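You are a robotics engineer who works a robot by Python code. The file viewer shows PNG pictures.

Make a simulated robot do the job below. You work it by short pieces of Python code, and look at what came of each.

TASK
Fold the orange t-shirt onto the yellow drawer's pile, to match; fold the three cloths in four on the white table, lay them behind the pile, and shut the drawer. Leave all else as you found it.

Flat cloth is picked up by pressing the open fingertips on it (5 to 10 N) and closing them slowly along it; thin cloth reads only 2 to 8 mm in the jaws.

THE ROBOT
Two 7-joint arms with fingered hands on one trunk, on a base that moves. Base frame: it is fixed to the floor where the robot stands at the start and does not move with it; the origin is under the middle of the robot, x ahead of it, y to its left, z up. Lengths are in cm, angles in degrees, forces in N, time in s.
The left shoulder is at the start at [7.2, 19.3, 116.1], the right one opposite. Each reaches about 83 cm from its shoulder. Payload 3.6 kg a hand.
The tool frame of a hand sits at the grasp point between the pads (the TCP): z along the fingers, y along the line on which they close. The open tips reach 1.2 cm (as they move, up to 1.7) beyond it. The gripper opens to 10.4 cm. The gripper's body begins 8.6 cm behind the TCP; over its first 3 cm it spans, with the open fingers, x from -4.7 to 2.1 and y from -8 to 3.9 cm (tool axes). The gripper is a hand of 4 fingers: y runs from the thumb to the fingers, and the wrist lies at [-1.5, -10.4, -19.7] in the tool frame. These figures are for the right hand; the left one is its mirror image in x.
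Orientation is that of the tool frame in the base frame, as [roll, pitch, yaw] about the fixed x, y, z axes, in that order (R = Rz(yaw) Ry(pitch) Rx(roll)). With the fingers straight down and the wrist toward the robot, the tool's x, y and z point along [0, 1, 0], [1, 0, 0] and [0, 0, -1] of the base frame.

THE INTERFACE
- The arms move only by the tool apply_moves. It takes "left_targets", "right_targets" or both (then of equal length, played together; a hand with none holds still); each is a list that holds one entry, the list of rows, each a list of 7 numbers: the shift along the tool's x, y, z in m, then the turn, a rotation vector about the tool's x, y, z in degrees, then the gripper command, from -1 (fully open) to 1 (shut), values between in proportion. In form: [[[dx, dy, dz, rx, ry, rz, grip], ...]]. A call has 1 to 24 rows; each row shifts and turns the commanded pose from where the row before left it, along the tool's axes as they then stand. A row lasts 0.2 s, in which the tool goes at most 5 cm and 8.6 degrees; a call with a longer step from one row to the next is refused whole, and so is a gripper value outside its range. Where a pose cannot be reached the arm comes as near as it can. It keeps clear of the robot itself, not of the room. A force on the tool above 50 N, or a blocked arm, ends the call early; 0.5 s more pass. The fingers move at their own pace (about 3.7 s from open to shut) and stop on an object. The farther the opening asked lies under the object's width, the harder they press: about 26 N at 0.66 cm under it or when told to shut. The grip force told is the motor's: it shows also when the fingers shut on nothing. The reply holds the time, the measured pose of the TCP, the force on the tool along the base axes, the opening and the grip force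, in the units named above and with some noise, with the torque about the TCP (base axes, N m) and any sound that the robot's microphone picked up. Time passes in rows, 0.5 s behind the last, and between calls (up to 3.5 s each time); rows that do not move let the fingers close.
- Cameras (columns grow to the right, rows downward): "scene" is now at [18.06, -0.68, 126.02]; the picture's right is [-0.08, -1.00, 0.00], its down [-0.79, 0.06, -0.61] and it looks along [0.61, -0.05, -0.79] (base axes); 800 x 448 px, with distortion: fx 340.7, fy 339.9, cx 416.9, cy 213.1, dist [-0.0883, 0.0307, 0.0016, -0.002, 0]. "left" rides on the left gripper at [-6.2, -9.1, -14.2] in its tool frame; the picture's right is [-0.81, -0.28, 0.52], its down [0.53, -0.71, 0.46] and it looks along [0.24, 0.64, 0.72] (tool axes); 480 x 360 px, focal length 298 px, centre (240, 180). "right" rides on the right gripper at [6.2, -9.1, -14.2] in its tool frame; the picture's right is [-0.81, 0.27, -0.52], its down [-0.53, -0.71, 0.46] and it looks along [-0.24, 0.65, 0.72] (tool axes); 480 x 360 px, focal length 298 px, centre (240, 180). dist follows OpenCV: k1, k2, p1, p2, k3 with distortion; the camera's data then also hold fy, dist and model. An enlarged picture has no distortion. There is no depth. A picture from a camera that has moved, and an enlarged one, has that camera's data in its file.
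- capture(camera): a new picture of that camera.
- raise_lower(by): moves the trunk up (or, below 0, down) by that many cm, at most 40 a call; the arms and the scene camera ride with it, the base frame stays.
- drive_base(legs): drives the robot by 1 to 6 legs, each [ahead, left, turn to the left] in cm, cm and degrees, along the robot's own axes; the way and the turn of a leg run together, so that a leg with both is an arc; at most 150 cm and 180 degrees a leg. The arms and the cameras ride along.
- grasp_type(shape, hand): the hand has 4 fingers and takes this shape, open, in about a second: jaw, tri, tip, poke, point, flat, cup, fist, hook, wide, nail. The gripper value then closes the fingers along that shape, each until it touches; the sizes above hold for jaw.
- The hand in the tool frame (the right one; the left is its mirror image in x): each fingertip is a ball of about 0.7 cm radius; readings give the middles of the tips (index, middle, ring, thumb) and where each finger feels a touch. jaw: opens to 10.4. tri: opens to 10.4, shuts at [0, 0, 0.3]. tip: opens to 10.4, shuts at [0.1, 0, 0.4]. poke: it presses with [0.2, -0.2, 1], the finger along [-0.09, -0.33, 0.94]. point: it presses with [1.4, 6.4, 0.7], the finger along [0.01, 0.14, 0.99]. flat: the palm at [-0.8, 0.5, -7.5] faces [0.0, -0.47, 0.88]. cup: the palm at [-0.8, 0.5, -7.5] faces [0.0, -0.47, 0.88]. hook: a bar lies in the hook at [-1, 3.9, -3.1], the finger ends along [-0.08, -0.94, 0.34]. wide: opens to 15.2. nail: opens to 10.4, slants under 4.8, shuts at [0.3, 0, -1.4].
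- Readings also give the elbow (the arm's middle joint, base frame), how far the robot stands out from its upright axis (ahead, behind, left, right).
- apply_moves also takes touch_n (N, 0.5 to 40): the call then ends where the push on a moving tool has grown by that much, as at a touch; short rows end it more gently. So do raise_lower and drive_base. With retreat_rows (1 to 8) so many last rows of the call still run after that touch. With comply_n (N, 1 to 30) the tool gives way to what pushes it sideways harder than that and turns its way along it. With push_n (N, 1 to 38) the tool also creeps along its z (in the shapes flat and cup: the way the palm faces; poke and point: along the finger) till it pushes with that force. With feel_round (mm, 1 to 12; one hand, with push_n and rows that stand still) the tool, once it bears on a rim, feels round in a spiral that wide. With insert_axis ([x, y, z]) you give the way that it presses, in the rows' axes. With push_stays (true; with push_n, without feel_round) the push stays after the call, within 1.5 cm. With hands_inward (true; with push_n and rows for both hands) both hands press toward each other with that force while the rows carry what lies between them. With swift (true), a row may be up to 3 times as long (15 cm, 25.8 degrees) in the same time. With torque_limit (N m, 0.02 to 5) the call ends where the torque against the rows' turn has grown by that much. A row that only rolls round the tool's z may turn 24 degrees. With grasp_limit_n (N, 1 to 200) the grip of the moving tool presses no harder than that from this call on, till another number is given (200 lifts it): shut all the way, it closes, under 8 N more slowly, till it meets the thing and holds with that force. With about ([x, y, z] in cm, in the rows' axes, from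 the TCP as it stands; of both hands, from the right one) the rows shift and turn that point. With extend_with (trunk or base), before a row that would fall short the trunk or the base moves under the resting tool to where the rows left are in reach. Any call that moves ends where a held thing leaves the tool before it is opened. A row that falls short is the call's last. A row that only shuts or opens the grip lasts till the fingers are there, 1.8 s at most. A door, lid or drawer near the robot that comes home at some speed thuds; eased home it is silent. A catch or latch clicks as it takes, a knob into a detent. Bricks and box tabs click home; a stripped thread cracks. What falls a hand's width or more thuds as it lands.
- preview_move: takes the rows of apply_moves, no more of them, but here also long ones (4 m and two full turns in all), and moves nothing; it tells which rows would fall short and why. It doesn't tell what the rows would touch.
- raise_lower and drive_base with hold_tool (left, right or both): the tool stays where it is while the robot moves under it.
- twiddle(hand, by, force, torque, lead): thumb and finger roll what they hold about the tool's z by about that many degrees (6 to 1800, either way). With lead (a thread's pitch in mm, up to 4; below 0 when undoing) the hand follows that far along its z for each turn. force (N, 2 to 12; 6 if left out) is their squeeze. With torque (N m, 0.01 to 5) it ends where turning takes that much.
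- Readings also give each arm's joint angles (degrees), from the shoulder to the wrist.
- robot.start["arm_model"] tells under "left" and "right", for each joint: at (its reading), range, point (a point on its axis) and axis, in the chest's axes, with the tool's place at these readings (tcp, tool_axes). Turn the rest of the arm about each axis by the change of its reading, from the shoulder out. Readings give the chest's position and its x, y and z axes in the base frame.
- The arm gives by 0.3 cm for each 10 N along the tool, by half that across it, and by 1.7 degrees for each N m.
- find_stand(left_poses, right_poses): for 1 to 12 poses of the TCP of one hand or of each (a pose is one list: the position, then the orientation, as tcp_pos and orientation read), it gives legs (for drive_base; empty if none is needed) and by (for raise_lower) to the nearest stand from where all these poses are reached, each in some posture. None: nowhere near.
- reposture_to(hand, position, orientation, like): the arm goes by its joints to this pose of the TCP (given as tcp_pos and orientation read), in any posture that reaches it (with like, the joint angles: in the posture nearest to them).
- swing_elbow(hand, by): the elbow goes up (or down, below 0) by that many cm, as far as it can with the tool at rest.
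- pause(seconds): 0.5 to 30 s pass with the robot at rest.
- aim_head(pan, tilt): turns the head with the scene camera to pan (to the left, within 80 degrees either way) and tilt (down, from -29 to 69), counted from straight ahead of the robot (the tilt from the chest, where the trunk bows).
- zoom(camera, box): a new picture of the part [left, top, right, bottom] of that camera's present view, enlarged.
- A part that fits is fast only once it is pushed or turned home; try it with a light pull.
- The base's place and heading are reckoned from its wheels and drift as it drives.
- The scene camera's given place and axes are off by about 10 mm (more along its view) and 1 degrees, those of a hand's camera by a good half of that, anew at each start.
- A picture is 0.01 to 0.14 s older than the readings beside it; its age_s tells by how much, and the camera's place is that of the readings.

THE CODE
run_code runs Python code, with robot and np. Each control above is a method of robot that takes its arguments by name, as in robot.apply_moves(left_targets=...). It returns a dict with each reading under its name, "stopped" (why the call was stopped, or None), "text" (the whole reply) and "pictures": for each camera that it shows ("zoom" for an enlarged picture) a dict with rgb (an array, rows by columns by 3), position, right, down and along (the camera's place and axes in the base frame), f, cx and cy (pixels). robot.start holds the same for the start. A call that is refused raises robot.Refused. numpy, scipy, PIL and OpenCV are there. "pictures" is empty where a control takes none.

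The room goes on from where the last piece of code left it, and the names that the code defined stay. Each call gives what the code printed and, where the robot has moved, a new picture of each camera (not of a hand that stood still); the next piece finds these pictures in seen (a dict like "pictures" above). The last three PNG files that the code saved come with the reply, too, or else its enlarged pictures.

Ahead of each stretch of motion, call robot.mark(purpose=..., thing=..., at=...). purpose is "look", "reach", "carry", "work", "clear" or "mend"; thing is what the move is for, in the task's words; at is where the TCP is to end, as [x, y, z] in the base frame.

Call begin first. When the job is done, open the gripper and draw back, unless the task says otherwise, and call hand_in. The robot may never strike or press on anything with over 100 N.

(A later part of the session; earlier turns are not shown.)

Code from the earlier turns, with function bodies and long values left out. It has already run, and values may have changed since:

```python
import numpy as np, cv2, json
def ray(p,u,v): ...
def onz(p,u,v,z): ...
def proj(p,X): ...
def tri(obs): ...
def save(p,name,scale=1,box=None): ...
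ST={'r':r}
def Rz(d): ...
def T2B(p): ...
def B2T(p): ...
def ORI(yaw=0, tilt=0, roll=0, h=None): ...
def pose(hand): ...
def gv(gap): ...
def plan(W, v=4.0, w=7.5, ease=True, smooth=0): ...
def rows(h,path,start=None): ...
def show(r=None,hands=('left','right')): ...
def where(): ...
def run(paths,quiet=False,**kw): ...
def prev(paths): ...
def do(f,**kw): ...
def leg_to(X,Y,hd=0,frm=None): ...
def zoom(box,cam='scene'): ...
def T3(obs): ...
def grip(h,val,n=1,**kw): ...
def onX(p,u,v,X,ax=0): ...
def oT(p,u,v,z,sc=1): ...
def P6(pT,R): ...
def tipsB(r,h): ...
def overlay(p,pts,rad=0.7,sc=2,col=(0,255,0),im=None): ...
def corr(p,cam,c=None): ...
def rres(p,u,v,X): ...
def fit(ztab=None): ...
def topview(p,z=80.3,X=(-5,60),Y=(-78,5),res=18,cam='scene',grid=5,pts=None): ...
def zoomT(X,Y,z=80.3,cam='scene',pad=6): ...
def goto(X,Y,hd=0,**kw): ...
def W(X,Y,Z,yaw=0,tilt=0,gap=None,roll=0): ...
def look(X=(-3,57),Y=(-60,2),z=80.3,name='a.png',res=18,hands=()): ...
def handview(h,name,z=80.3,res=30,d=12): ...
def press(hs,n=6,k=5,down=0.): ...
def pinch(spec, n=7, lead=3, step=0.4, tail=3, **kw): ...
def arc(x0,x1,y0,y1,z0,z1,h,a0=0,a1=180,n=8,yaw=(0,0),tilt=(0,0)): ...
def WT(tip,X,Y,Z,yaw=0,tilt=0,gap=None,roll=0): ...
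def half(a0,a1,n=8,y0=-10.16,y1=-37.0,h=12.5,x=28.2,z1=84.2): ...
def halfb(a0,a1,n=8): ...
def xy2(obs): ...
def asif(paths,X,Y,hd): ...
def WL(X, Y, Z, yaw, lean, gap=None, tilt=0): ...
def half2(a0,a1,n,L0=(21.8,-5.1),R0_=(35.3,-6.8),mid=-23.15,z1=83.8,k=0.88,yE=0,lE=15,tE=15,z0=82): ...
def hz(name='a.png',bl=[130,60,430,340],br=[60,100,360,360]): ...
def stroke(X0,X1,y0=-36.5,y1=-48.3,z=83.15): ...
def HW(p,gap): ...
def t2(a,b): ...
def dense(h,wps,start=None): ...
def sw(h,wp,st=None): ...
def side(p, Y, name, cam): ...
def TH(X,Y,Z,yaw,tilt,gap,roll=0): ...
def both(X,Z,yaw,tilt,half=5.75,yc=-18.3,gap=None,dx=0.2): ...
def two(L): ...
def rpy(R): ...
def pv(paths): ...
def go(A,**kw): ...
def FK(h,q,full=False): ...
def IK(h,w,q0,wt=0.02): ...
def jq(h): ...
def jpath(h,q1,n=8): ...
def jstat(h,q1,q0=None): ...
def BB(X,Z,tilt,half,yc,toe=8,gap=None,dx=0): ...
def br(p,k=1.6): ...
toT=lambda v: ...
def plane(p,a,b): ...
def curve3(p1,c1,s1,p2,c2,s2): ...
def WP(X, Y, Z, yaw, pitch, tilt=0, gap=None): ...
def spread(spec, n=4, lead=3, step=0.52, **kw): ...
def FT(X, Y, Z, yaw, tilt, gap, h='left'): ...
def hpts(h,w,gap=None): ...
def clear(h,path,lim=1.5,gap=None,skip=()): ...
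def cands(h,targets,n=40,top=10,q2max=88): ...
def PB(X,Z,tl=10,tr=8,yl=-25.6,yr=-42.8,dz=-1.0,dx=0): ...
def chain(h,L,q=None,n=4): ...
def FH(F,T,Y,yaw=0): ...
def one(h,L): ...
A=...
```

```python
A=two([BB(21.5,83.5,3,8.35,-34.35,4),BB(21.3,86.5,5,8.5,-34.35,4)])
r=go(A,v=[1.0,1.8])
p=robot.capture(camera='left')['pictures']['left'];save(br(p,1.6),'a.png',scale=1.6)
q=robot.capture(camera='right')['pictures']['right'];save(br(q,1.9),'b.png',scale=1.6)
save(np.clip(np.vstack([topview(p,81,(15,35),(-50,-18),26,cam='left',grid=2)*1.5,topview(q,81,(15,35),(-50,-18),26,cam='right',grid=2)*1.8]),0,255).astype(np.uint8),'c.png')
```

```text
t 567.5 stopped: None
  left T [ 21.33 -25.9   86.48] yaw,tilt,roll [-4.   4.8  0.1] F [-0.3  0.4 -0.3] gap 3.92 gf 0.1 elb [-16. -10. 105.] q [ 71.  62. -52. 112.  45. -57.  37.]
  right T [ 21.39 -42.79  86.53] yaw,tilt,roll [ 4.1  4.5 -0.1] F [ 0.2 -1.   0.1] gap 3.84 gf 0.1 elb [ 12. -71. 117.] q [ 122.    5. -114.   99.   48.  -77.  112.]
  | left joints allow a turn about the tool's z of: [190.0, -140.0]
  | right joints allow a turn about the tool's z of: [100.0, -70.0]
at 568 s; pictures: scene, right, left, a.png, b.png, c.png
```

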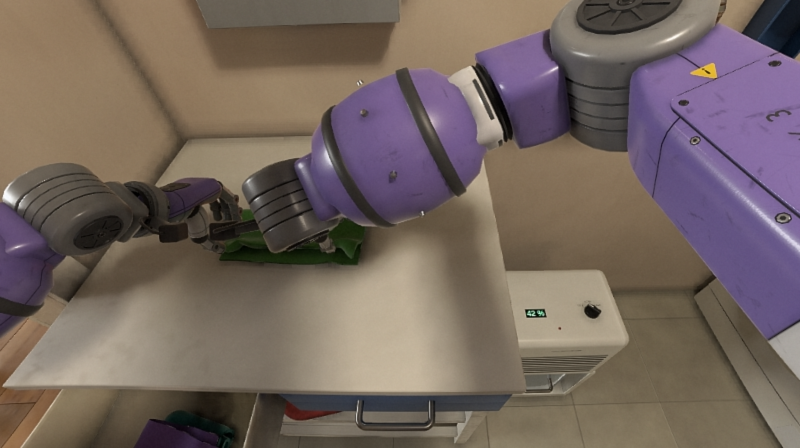

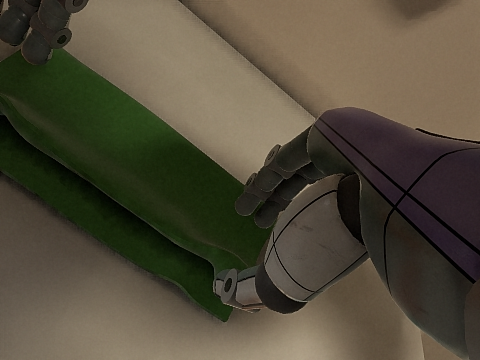

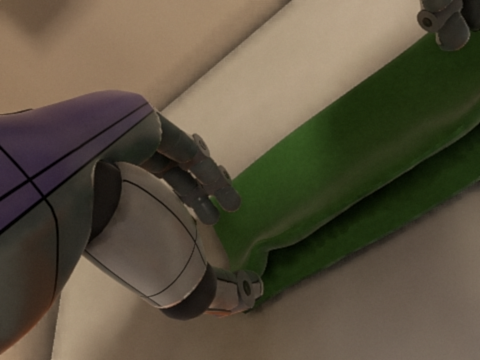

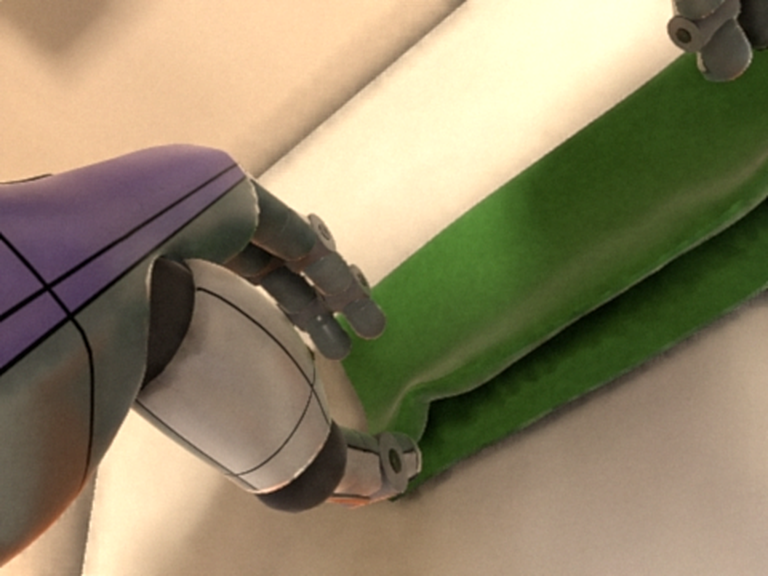

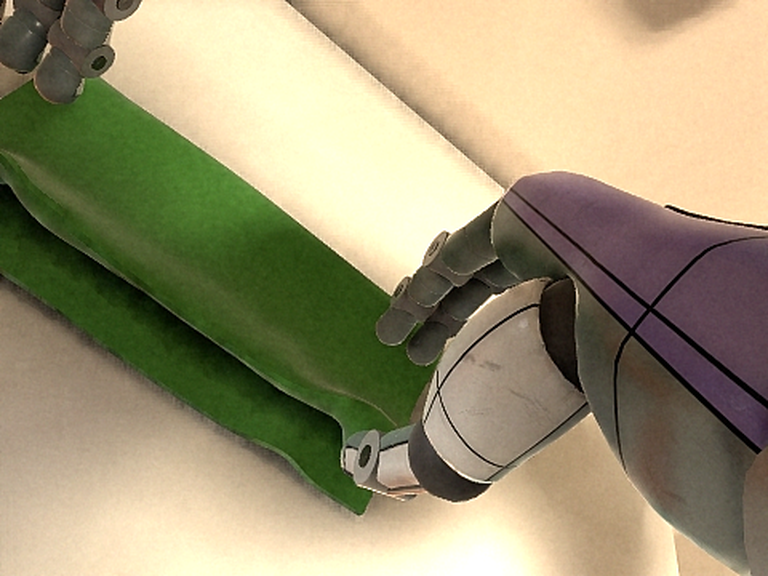

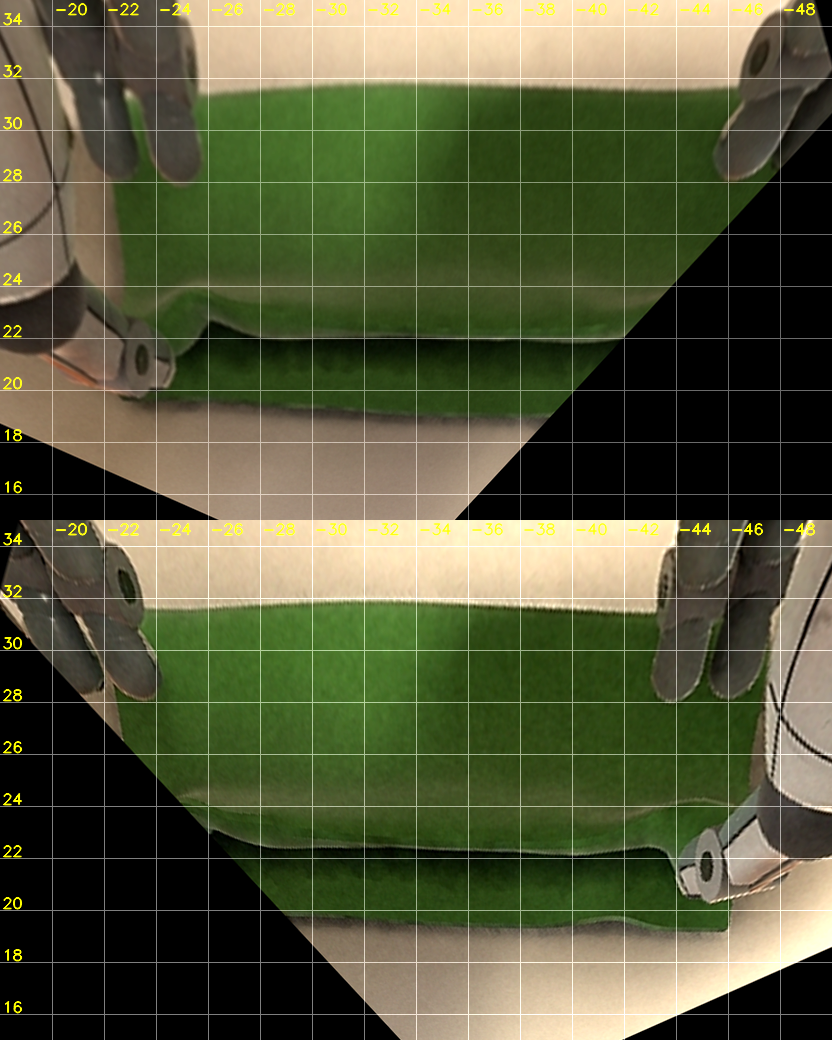

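```python
robot.mark(purpose='mend',thing='green cloth',at=T2B([24.3,-34.5,81.9]).tolist())
A={'left':[W(21.6,-29,86.3,-3,9,3.9),FH((25.2,84.6),(19.9,83.3),-34.6,0),FH((25.3,83.7),(20.0,82.3),-34.6,0)],
   'right':[W(23,-51,89,4,10,4),W(27,-63,91.5,-3,22,4),W(28,-66,92,-5,25,4)]}
r=go(A,v=3.5,smooth=1)
save(br(zoom([140,130,400,325],'left'),1.7),'a.png',scale=1.5)
save(br(zoom([210,195,380,290]),1.7),'b.png')
```

```text
t 569.9 stopped: None
  left T [ 22.58 -34.59  83.32] yaw,tilt,roll [-0.  16.4  0. ] F [-0.   0.3  0.4] gap 4.02 gf 0.1 elb [-14. -14.  99.] q [ 62.  50. -54. 118.  12. -60.  58.]
  right T [ 27.91 -66.07  91.99] yaw,tilt,roll [-5.4 25.3  0.1] F [-0.1 -0.4  0.5] gap 3.9 gf 0.1 elb [  8. -92. 119.] q [ 128.   43. -124.  126.   17.  -84.  117.]
  | left joints allow a turn about the tool's z of: [230.0, -130.0]
  | right joints allow a turn about the tool's z of: [70.0, -70.0]
at 570 s; pictures: scene, right, left, a.png, b.png
```

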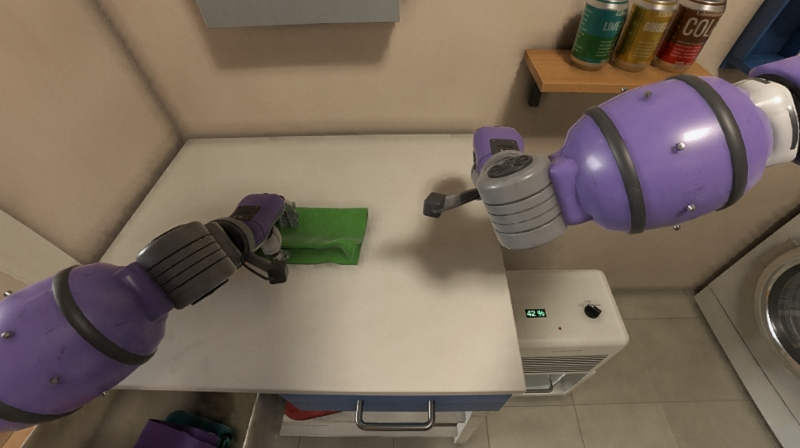

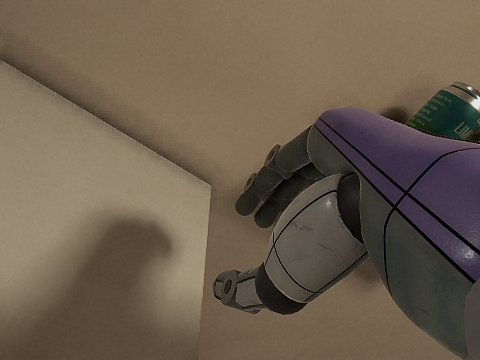

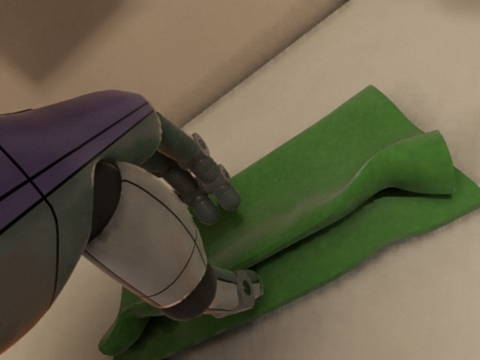

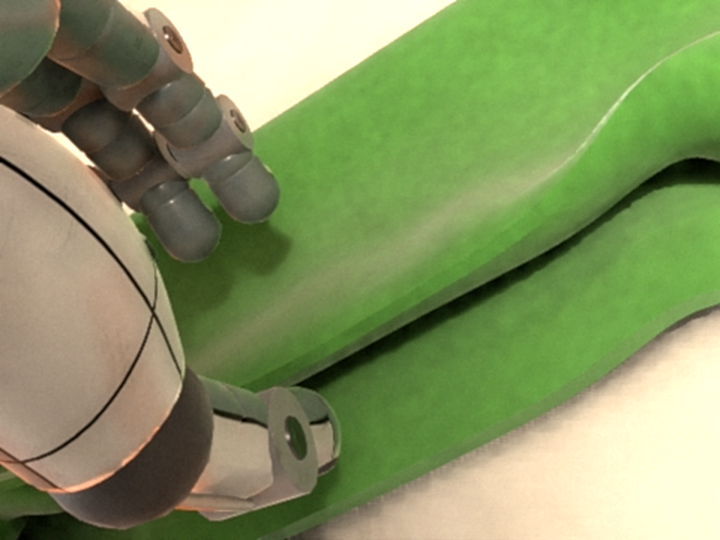

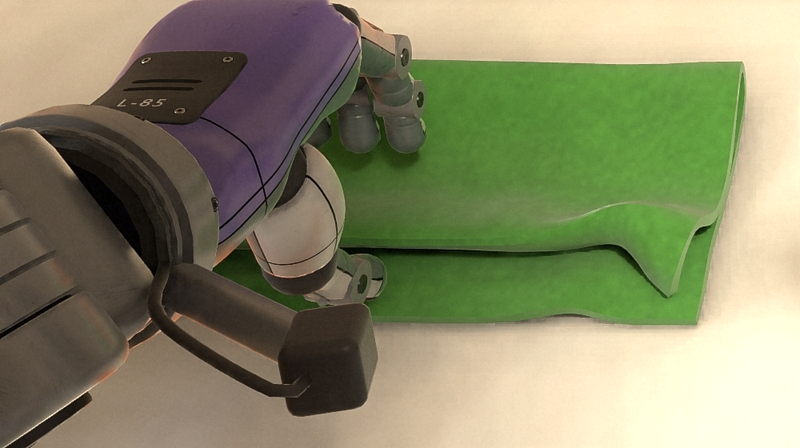

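```python
Zs=corr(zoom([210,195,380,290]),'scene');Zl=corr(zoom([140,130,400,325],'left'),'left')
print(B2T(Zs['position']),B2T(Zl['position']))
for z in (80.4,81,81.5,82,82.5):
    print(z,'front',np.round(oT(Zs,480,249,z),1),np.round(oT(Zl,450,305,z,1.5),1),'low edge',np.round(oT(Zs,480,321,z),1),np.round(oT(Zl,550,395,z,1.5),1),'fold',np.round(oT(Zs,480,61,z),1),np.round(oT(Zl,360,62,z,1.5),1))
print(ST['r']['left_fingertips'],[B2T(q) for q in tipsB(ST['r'],'left')])
save(br(zoom([300,205,375,275]),1.7),'a.png');save(br(zoom([80,280,200,360],'left'),2.0),'b.png',scale=1.5)
```

```text
[-11.05 -56.85 127.97] [ 10.06 -40.89  94.07]
80.4 front [ 22.5 -37.8  80.4] [ 22.4 -37.8  80.4] low edge [ 19.4 -38.4  80.4] [ 19.3 -38.9  80.4] fold [ 32.1 -35.7  80.4] [ 33.1 -38.2  80.4]
81 front [ 22.1 -38.   81. ] [ 21.8 -38.   81. ] low edge [ 19.  -38.7  81. ] [ 18.9 -39.   81. ] fold [ 31.5 -36.   81. ] [ 32.1 -38.3  81. ]
81.5 front [ 21.8 -38.2  81.5] [ 21.4 -38.1  81.5] low edge [ 18.7 -38.9  81.5] [ 18.6 -39.1  81.5] fold [ 31.1 -36.2  81.5] [ 31.3 -38.4  81.5]
82 front [ 21.4 -38.4  82. ] [ 20.9 -38.2  82. ] low edge [ 18.3 -39.1  82. ] [ 18.3 -39.1  82. ] fold [ 30.6 -36.4  82. ] [ 30.4 -38.5  82. ]
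82.5 front [ 21.  -38.6  82.5] [ 20.5 -38.3  82.5] low edge [ 18.  -39.3  82.5] [ 17.9 -39.2  82.5] fold [ 30.2 -36.7  82.5] [ 29.6 -38.6  82.5]
[[-0.6, 2.73, 0.47], [1.15, 2.67, 0.37], [2.82, 2.73, -0.05], [-0.04, -2.76, 0.3]] [array([ 25.33, -35.19,  83.64]), array([ 25.24, -33.44,  83.72]), array([ 25.18, -31.77,  84.14]), array([ 20.01, -34.63,  82.25])]
at 570 s; pictures: a.png, b.png
```

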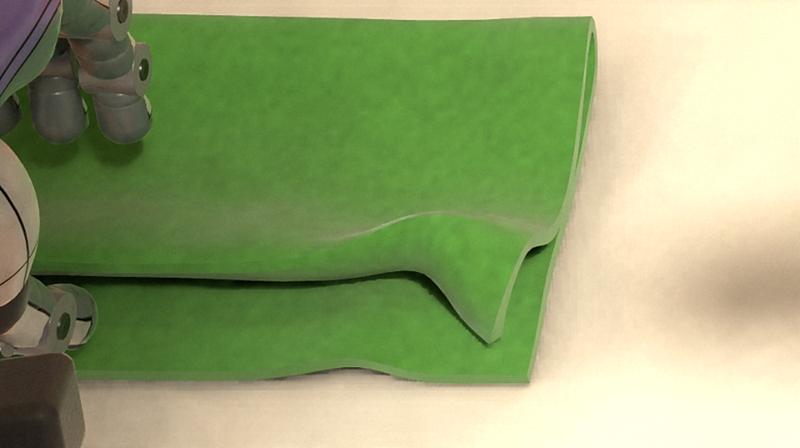

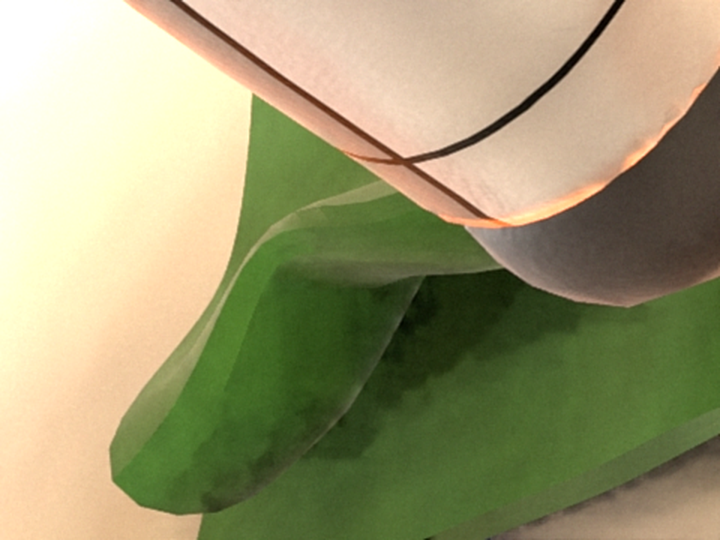

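```python
Zs=zoom([330,215,380,270]);Zl=zoom([360,100,480,220],'left')
save(br(Zs,1.7),'a.png',scale=1.4);save(br(Zl,1.7),'b.png',scale=1.6)
print(Zs['rgb'].shape,Zl['rgb'].shape)
```

```text
(448, 800, 3) (360, 480, 3)
at 570 s; pictures: a.png, b.png
```

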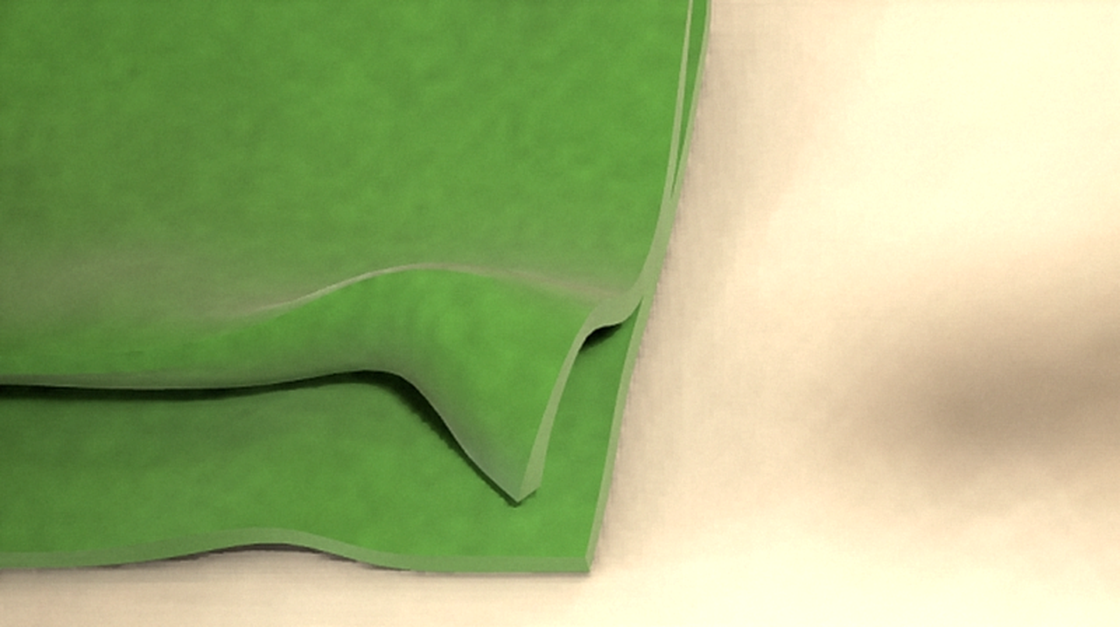

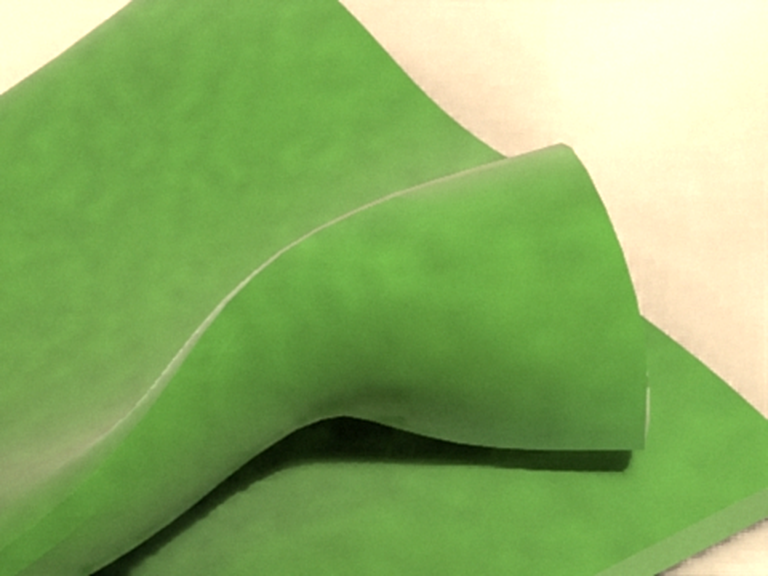

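```python
a,b=corr(Zs,'scene'),corr(Zl,'left')
for n,u,v in [('tip',(520,500),(645,448)),('top',(592,312),(567,145)),('kink',(385,372),(345,415))]:
    print(n,T3([(a,u[0]/1.4,u[1]/1.4),(b,v[0]/1.6,v[1]/1.6)]))
print(oT(a,590,562,80.3,1.4),oT(a,640,310,80.3,1.4),oT(a,645,280,80.9,1.4))
L=[W(25,-60,89,40,30,4),TH(22.3,-50,82.5,88,42,3.5),TH(22.3,-44,81.5,88,42,3.5)]
print(one('right',L+[W(26,-43,88,88,40),W(21.5,-44,83,88,42)]));print(sw('right',L));print(clear('right',L,2))
```

```text
tip (array([ 19.85, -45.36,  81.07]), [0.08, 0.08])
top (array([ 21.83, -46.45,  83.03]), [0.03, 0.03])
kink (array([ 21.4 , -43.37,  81.94]), [0.17, 0.17])
[ 19.38 -46.31  80.3 ] [ 23.91 -46.54  80.3 ] [ 24.03 -46.68  80.9 ]
every row is in reach
[34.3, 49.0, 50.6]
{('th', 'top'): (0.8, 2), ('thJ', 'top'): (1.1, 2)}
at 570 s; pictures: scene
```

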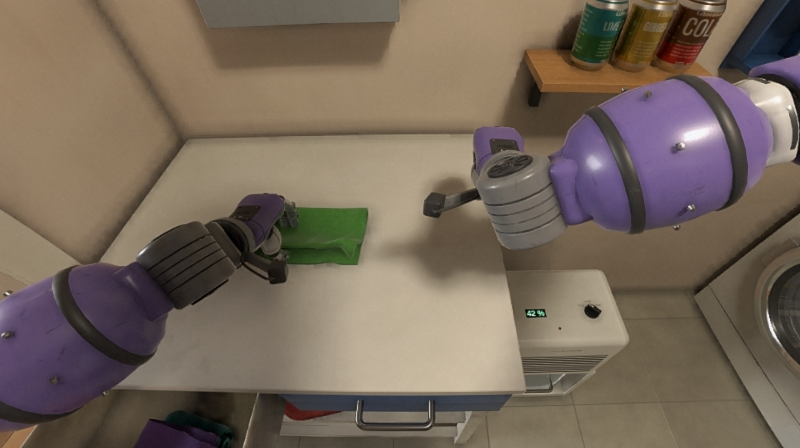

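```python
robot.mark(purpose='mend',thing='green cloth',at=T2B([22,-43.5,82.2]).tolist())
A={'left':[W(22,-33,87.5,-8,14,4.2),W(23.5,-28.5,91,-50,10,4.4),W(24,-26,91.5,-88,8,4.4)],
   'right':[W(27.5,-64,91,8,27,3.8),W(24,-55,87.5,52,38,3.2),TH(21.9,-48.6,81.7,87,45,3.0)]}
r=go(A,smooth=1)
save(br(zoom([120,150,360,330],'right'),1.8),'a.png',scale=1.6)
save(br(zoom([320,205,400,275]),1.6),'b.png')
print([B2T(q) for q in tipsB(ST['r'],'right')])
```

```text
NOT RUN 15 right hand would fall short: row 12, 13, 14, 15 (row 12: joint 7 at its end (1 is at the shoulder); short by 1.2 cm and 5.0 degrees; another posture of the arm reaches the last pose; with extend_with the robot looks for a place from which the rows are in reach {'left': [35.2, 45.9, 55.7], 'right': [32.2, 37.4, 49.5]}
[array([ 30.57, -65.75,  92.79]), array([ 30.39, -67.44,  92.81]), array([ 30.2 , -69.02,  93.17]), array([ 25.53, -65.79,  90.55])]
at 570 s; pictures: scene, a.png, b.png
```

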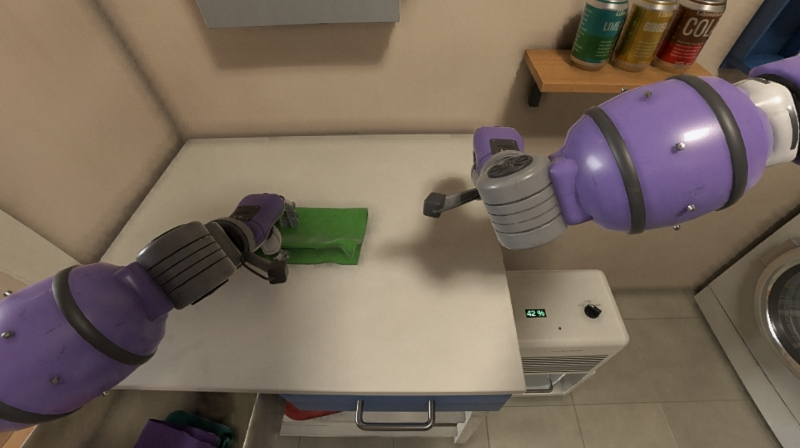

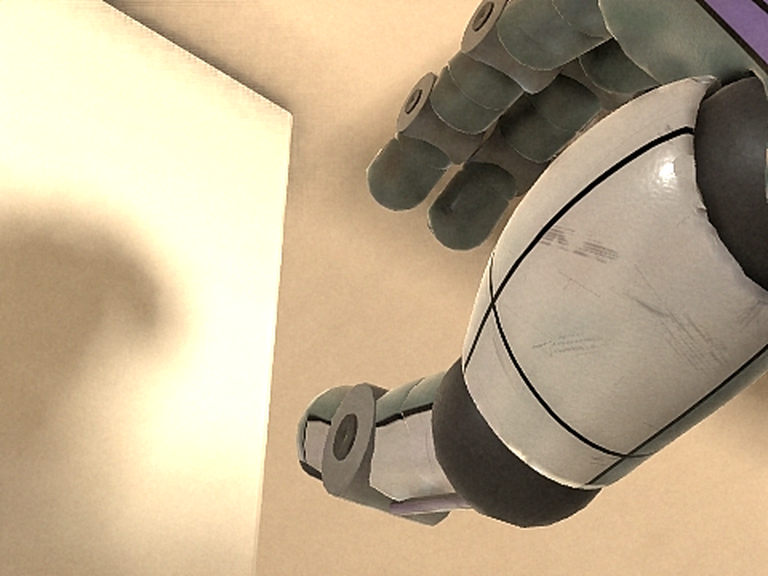

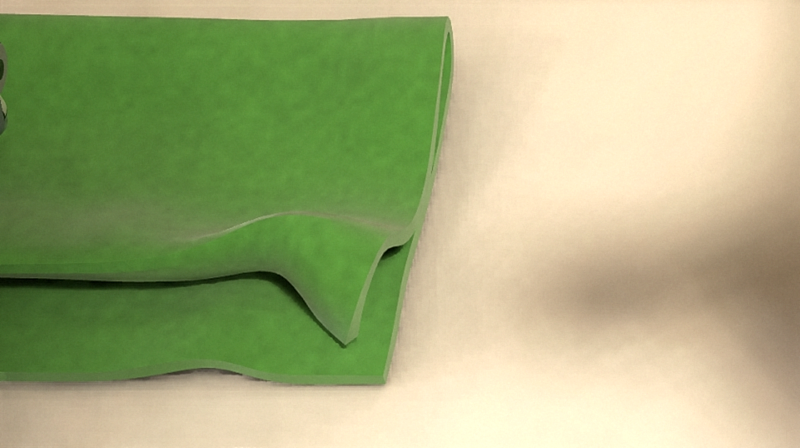

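```python
for mid,tl in [((W(28,-62,90,25,22,3.6),W(25,-54,87,65,28,3.2)),45),((W(28,-62,90,25,26,3.6),W(25,-54,87,60,33,3.2)),42),((W(28,-62,90,30,18,3.6),W(25,-54,87,75,22,3.2)),45)]:
    L=list(mid)+[TH(21.9,-48.6,81.7,87,tl,3.0),TH(21.9,-44.6,81.4,87,tl,3.0),W(26.5,-44,88,87,tl-5),W(22.3,-44,82.8,87,tl)]
    print(tl,pv(plan({'right':L},smooth=1)))
res=cands('right',[TH(21.9,-46,81.7,87,45,3.0)])
```

```text
45 every row is in reach
42 every row is in reach
45 every row is in reach
[ 22.  -44.6  83.4] [  95.   33. -103.   79.   19.   32.   46.] [ 82.3  92.   28.2 -66.    4.1] [  8. -87. 104.]
[ 22.  -44.6  83.4] [ 51.   8. -18.  79.  91. -65. -77.] [ 83.4  92.   27.9 -66.    4.4] [ -4. -77.  89.]
[ 22.  -44.6  83.4] [ 83.  33. -84.  79. -11.  31.  67.] [ 83.4  92.   29.2 -66.    5.5] [  6. -87. 100.]
[ 22.  -44.6  83.4] [ 55.  17. -32.  79. 104. -54. -78.] [ 82.8  92.   27.9 -66.    6. ] [ -2. -81.  90.]
[ 22.  -44.6  83.4] [ 105.   29. -120.   79.   42.   36.   32.] [ 79.8  92.   27.9 -66.    6.2] [ 10. -85. 108.]
[ 22.  -44.6  83.4] [ 112.   24. -134.   79.   59.   43.   23.] [ 78.   92.   27.9 -66.    8.7] [ 11. -83. 111.]
[ 22.  -44.6  83.4] [ 74.  32. -70.  79. -33.  34.  81.] [ 83.4  92.   29.6 -66.    9. ] [  4. -87.  97.]
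[ 22.  -44.6  83.4] [ 49.  -9.   4.  79.  71. -83. -80.] [ 83.4  92.8  27.9 -66.    9.2] [ -6. -69.  88.]
[ 22.  -44.6  83.4] [ 63.  25. -49.  79. -58.  43.  96.] [ 83.4  97.2  29.3 -66.   15.3] [  0. -85.  93.]
[ 22.  -44.6  83.4] [ 52. -21.  22.  79.  55. -95. -86.] [ 83.4 100.   28.1 -66.   16.2] [ -6. -64.  90.]
at 570 s; pictures: scene
```

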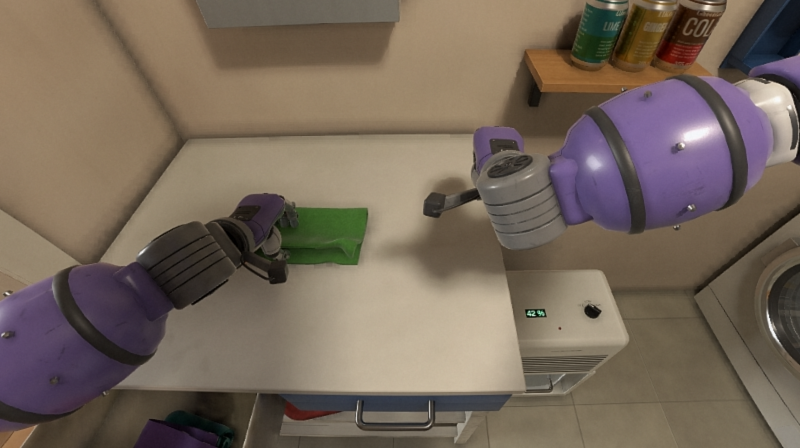

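```python
A={'left':[W(22,-33,87.5,-12,14,4.2),W(23.5,-28.5,91,-55,10,4.4),W(24,-26,91.5,-88,8,4.4)],
   'right':[W(28,-62,90.5,25,22,3.6),W(25,-54,88,65,28,3.2),TH(21.9,-49.2,83.2,87,43,3.0)]}
r=go(A,smooth=1)
save(br(zoom([120,150,360,330],'right'),1.8),'a.png',scale=1.6)
print([B2T(q) for q in tipsB(ST['r'],'right')])
```

```text
t 573.5 stopped: None
  left T [ 23.97 -26.    91.46] yaw,tilt,roll [-88.    8.4  -0.2] F [-0.2  0.8  0. ] gap 4.32 gf 0.0 elb [ -4. -15. 108.] q [ 97.  42. -58.  56. 113. -92. -85.]
  right T [ 21.87 -47.74  84.92] yaw,tilt,roll [87.3 43.1 -0.3] F [-0.  -1.8  1.2] gap 2.98 gf 0.0 elb [  5. -90. 102.] q [ 85.  39. -84.  85. -15.  31.  72.]
  | left joints allow a turn about the tool's z of: [30.0, -260.0]
  | right joints allow a turn about the tool's z of: [210.0, -260.0]
[array([ 21.3 , -45.94,  86.12]), array([ 23.01, -45.89,  86.18]), array([ 24.62, -46.29,  86.42]), array([ 21.8 , -49.11,  83.14])]
at 573 s; pictures: scene, right, left, a.png
```

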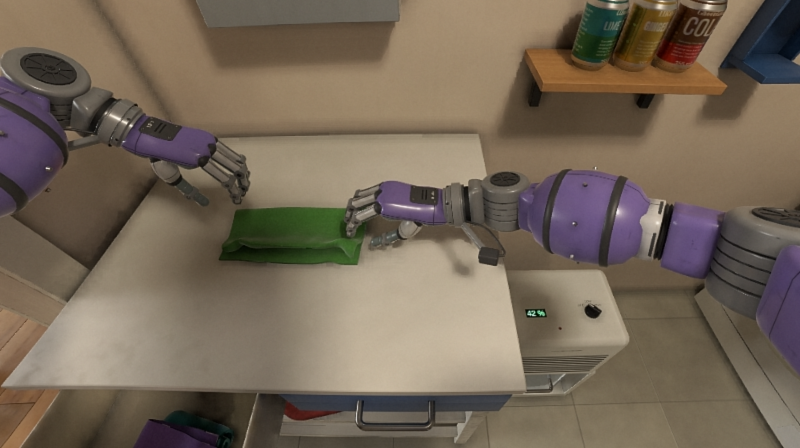

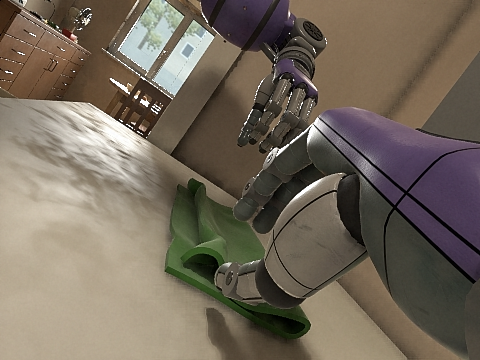

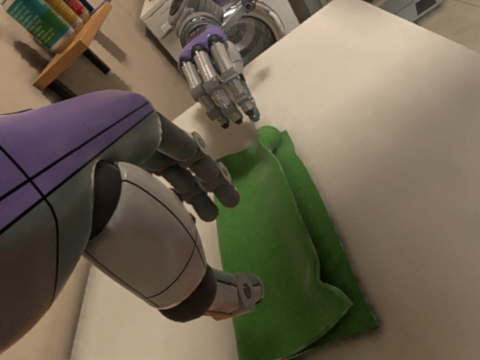

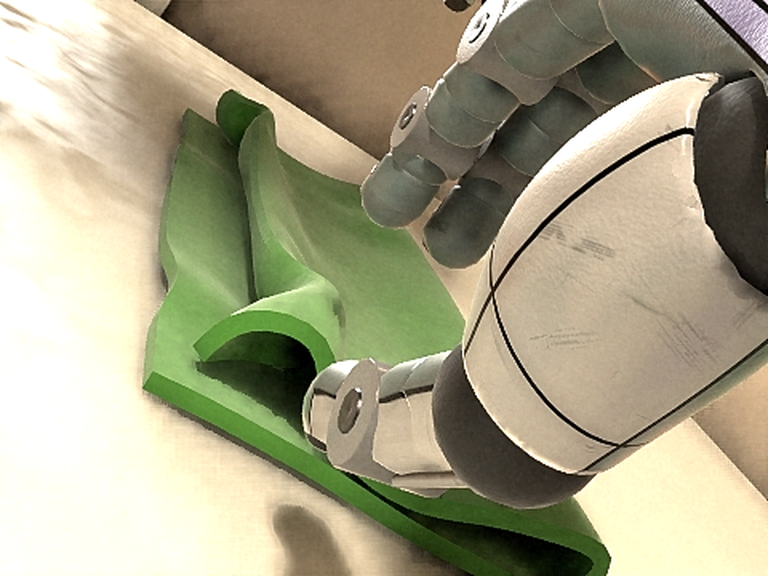

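```python
Zr=corr(zoom([120,150,360,330],'right'),'right')
for n,u,Y in [('tip',(197,358),-45.4),('in top',(290,335),-46.4),('in back',(318,372),-46.5),('low corner top',(150,372),-46.3),('low mid top',(270,432),-46.4)]: print(n,np.round(onX(Zr,u[0]/1.6,u[1]/1.6,Y,1),2))
r=go({'right':[TH(21.9,-48.2,81.7,87,44,2.8),TH(21.95,-46.8,81.5,87,45,2.8),TH(22.05,-44.9,81.5,87,45,2.8)]},v=1.0,ease=False,touch_n=6)
save(br(zoom([120,150,360,330],'right'),1.8),'a.png',scale=1.6)
save(br(zoom([320,205,400,275]),1.6),'b.png')
print([B2T(q) for q in tipsB(ST['r'],'right')])
```

```text
tip [ 20.16 -45.4   81.07]
in top [ 21.16 -46.4   82.84]
in back [ 22.07 -46.5   82.49]
low corner top [ 19.27 -46.3   80.78]
low mid top [ 22.02 -46.4   80.86]
t 575.9 stopped: None
  right T [ 22.06 -43.58  83.12] yaw,tilt,roll [87.1 45.   0.3] F [ 0.  -1.8  0.8] gap 2.8 gf 0.0 elb [  6. -86. 100.] q [ 82.  31. -82.  78. -15.  31.  69.]
  | right joints allow a turn about the tool's z of: [220.0, -250.0]
[array([ 21.59, -41.76,  84.37]), array([ 23.27, -41.87,  84.33]), array([ 24.82, -42.16,  84.65]), array([ 21.87, -44.89,  81.29])]
at 576 s; pictures: scene, right, a.png, b.png
```

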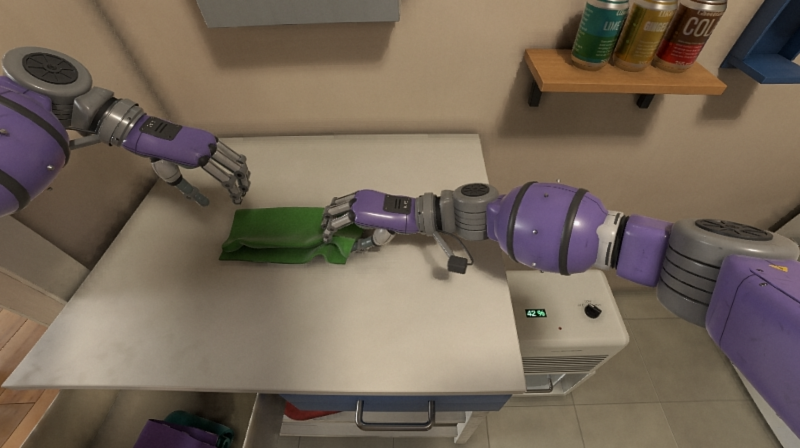

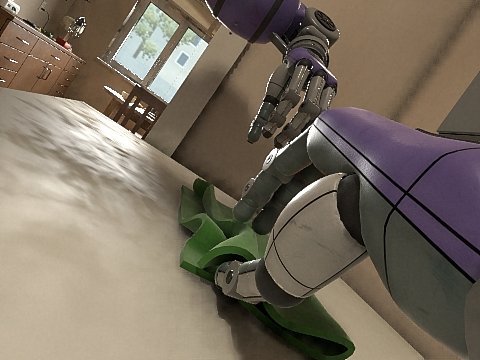

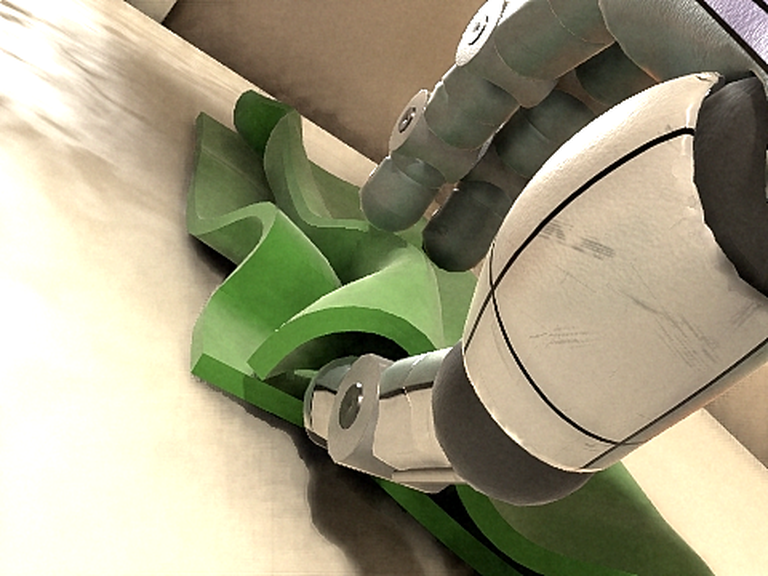

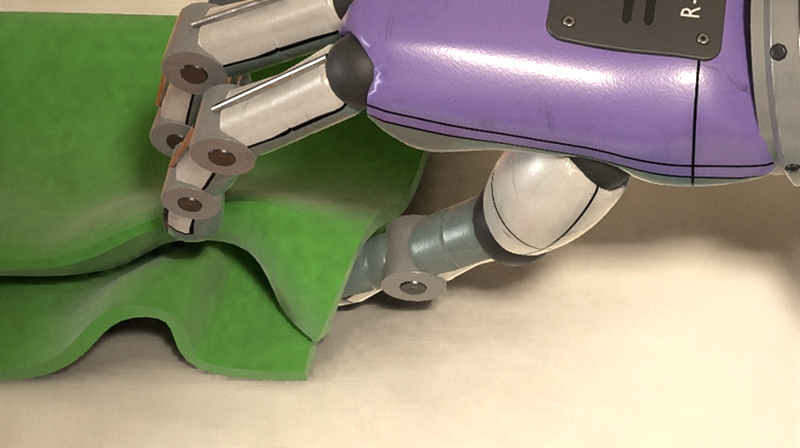

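```python
r=go({'right':[TH(21.9,-45.6,81.9,87,45,2.8),TH(21.9,-45.5,82.35,87,45,2.8)]},v=0.5,ease=False,touch_n=6)
save(br(zoom([120,150,360,330],'right'),1.8),'a.png',scale=1.6)
save(br(zoom([320,205,400,275]),1.6),'b.png')
print([B2T(q) for q in tipsB(ST['r'],'right')])
```

```text
t 577.0 stopped: None
  right T [ 22.01 -44.16  84.04] yaw,tilt,roll [86.6 45.   0.1] F [ 0.1 -1.8  0.9] gap 2.8 gf 0.0 elb [  6. -87. 100.] q [ 83.  33. -82.  80. -14.  30.  70.]
  | right joints allow a turn about the tool's z of: [210.0, -250.0]
[array([ 21.56, -42.35,  85.29]), array([ 23.23, -42.47,  85.25]), array([ 24.78, -42.78,  85.58]), array([ 21.81, -45.48,  82.21])]
at 577 s; pictures: scene, right, a.png, b.png
```

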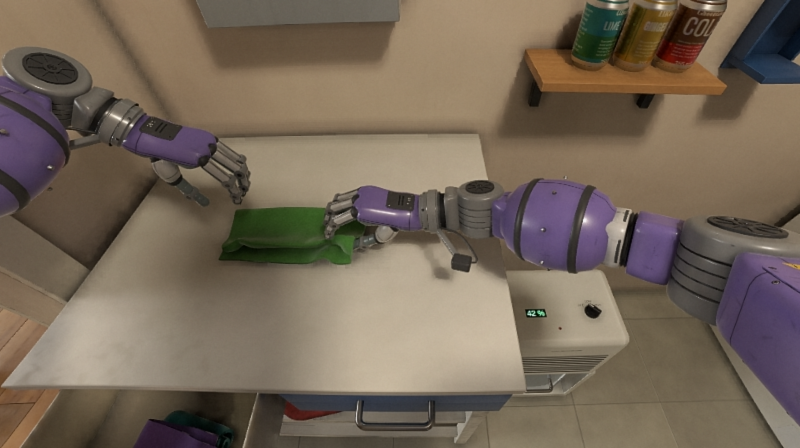

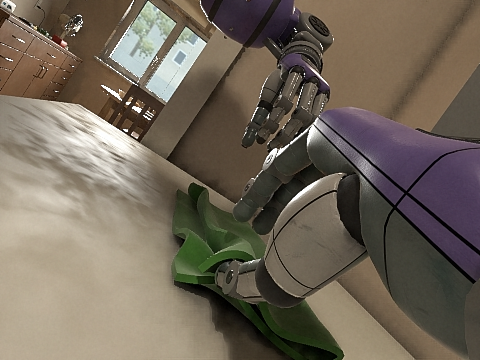

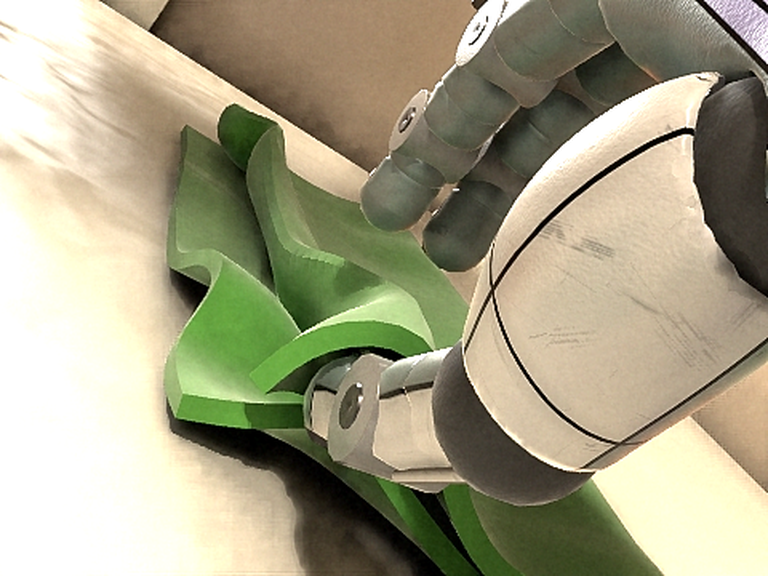

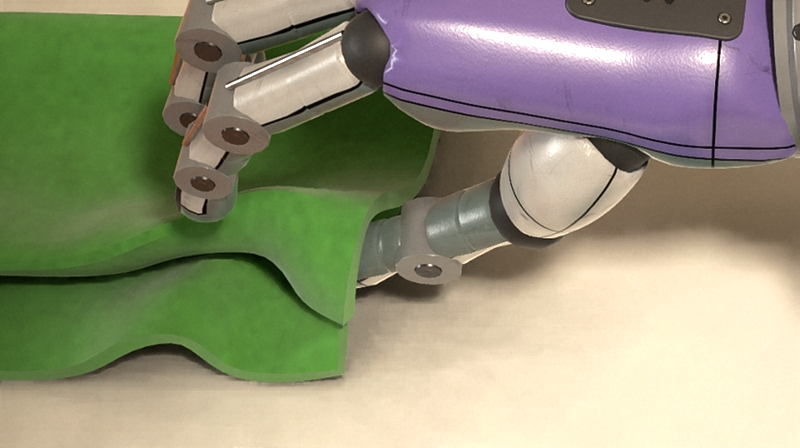

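```python
r=go({'right':[TH(21.8,-46.8,81.9,87,45,2.8),TH(21.7,-47.9,82.0,87,45,2.8)]},v=0.8,ease=False,touch_n=6)
Zr=zoom([120,150,360,330],'right');save(br(Zr,1.8),'a.png',scale=1.6)
Zs=zoom([320,205,400,275]);save(br(Zs,1.6),'b.png')
print([B2T(q) for q in tipsB(ST['r'],'right')])
```

```text
t 578.5 stopped: None
  right T [ 21.82 -46.59  83.66] yaw,tilt,roll [87.  45.   0.1] F [ 0.2 -1.7  0.8] gap 2.8 gf 0.0 elb [  5. -89. 100.] q [ 82.  36. -82.  81. -14.  32.  69.]
  | right joints allow a turn about the tool's z of: [210.0, -250.0]
[array([ 21.35, -44.77,  84.91]), array([ 23.03, -44.89,  84.87]), array([ 24.57, -45.18,  85.2 ]), array([ 21.63, -47.9 ,  81.83])]
at 578 s; pictures: scene, right, a.png, b.png
```

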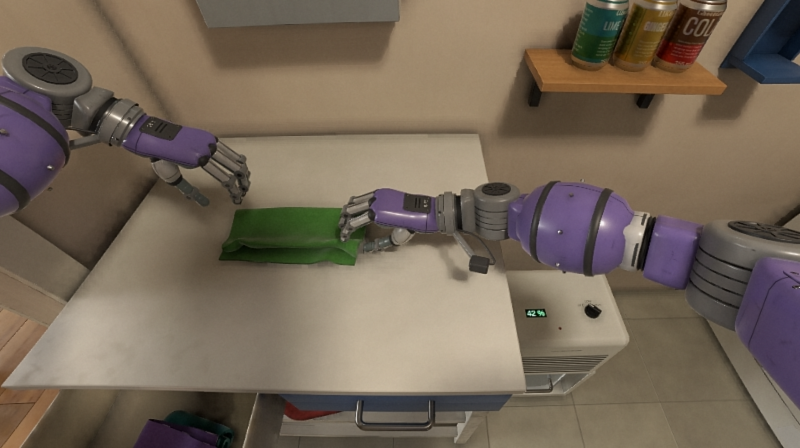

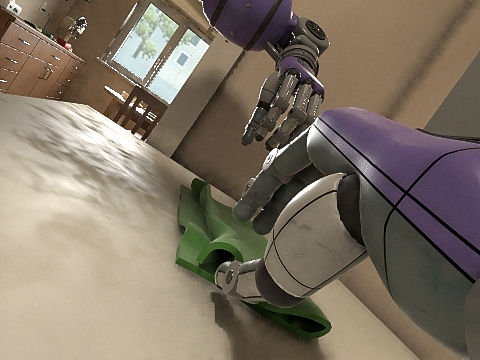

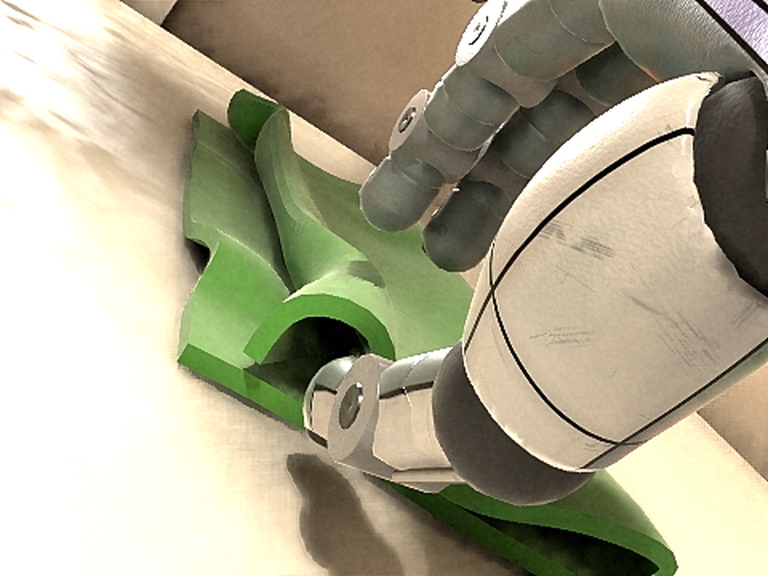

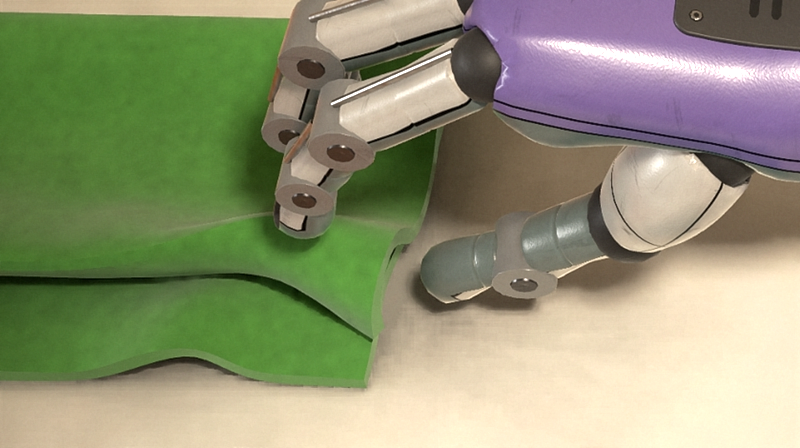

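```python
a,b=corr(Zs,'scene'),corr(Zr,'right')
for n,u,v in [('tip',(375,340),(256,362)),('top',(400,231),(330,296)),('low corner',(367,385),(181,360))]:
    print(n,T3([(a,u[0],u[1]),(b,v[0]/1.6,v[1]/1.6)]))
for n,u,Y in [('in top',(322,318),-46.6),('in front',(280,345),-46.2),('in back',(368,345),-46.6),('low mid top',(290,408),-45.7)]: print(n,np.round(onX(b,u[0]/1.6,u[1]/1.6,Y,1),2))
print('thumb tip',np.round(onX(b,335/1.6,400/1.6,-47.9,1),2))
```

```text
tip (array([ 20.35, -46.06,  81.03]), [0.23, 0.23])
top (array([ 21.17, -46.83,  83.42]), [0.51, 0.51])
low corner (array([ 19.27, -45.86,  80.37]), [0.12, 0.12])
in top [ 20.93 -46.6   82.67]
in front [ 20.7  -46.2   81.71]
in back [ 21.99 -46.6   82.65]
low mid top [ 21.8  -45.7   80.52]
thumb tip [ 21.48 -47.9   81.92]
at 578 s; pictures: none, as the robot has not moved
```

```python
r=go({'right':[TH(21.85,-46.4,82.0,87,45,2.8),TH(21.95,-44.9,82.25,87,45,2.8)]},v=0.7,ease=False,touch_n=6)
Zr=zoom([120,150,360,330],'right');save(br(Zr,1.8),'a.png',scale=1.6)
Zs=zoom([320,205,400,275]);save(br(Zs,1.6),'b.png')
print([B2T(q) for q in tipsB(ST['r'],'right')])
```

```text
t 580.1 stopped: None
  right T [ 22.   -43.6   83.95] yaw,tilt,roll [87.5 44.9 -0.6] F [ 0.1 -1.6  0.9] gap 2.8 gf 0.1 elb [  6. -87. 100.] q [ 83.  32. -82.  80. -15.  30.  70.]
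  | right joints allow a turn about the tool's z of: [210.0, -250.0]
[array([ 21.52, -41.78,  85.19]), array([ 23.2 , -41.89,  85.16]), array([ 24.74, -42.19,  85.51]), array([ 21.82, -44.92,  82.12])]
at 580 s; pictures: scene, right, a.png, b.png
```

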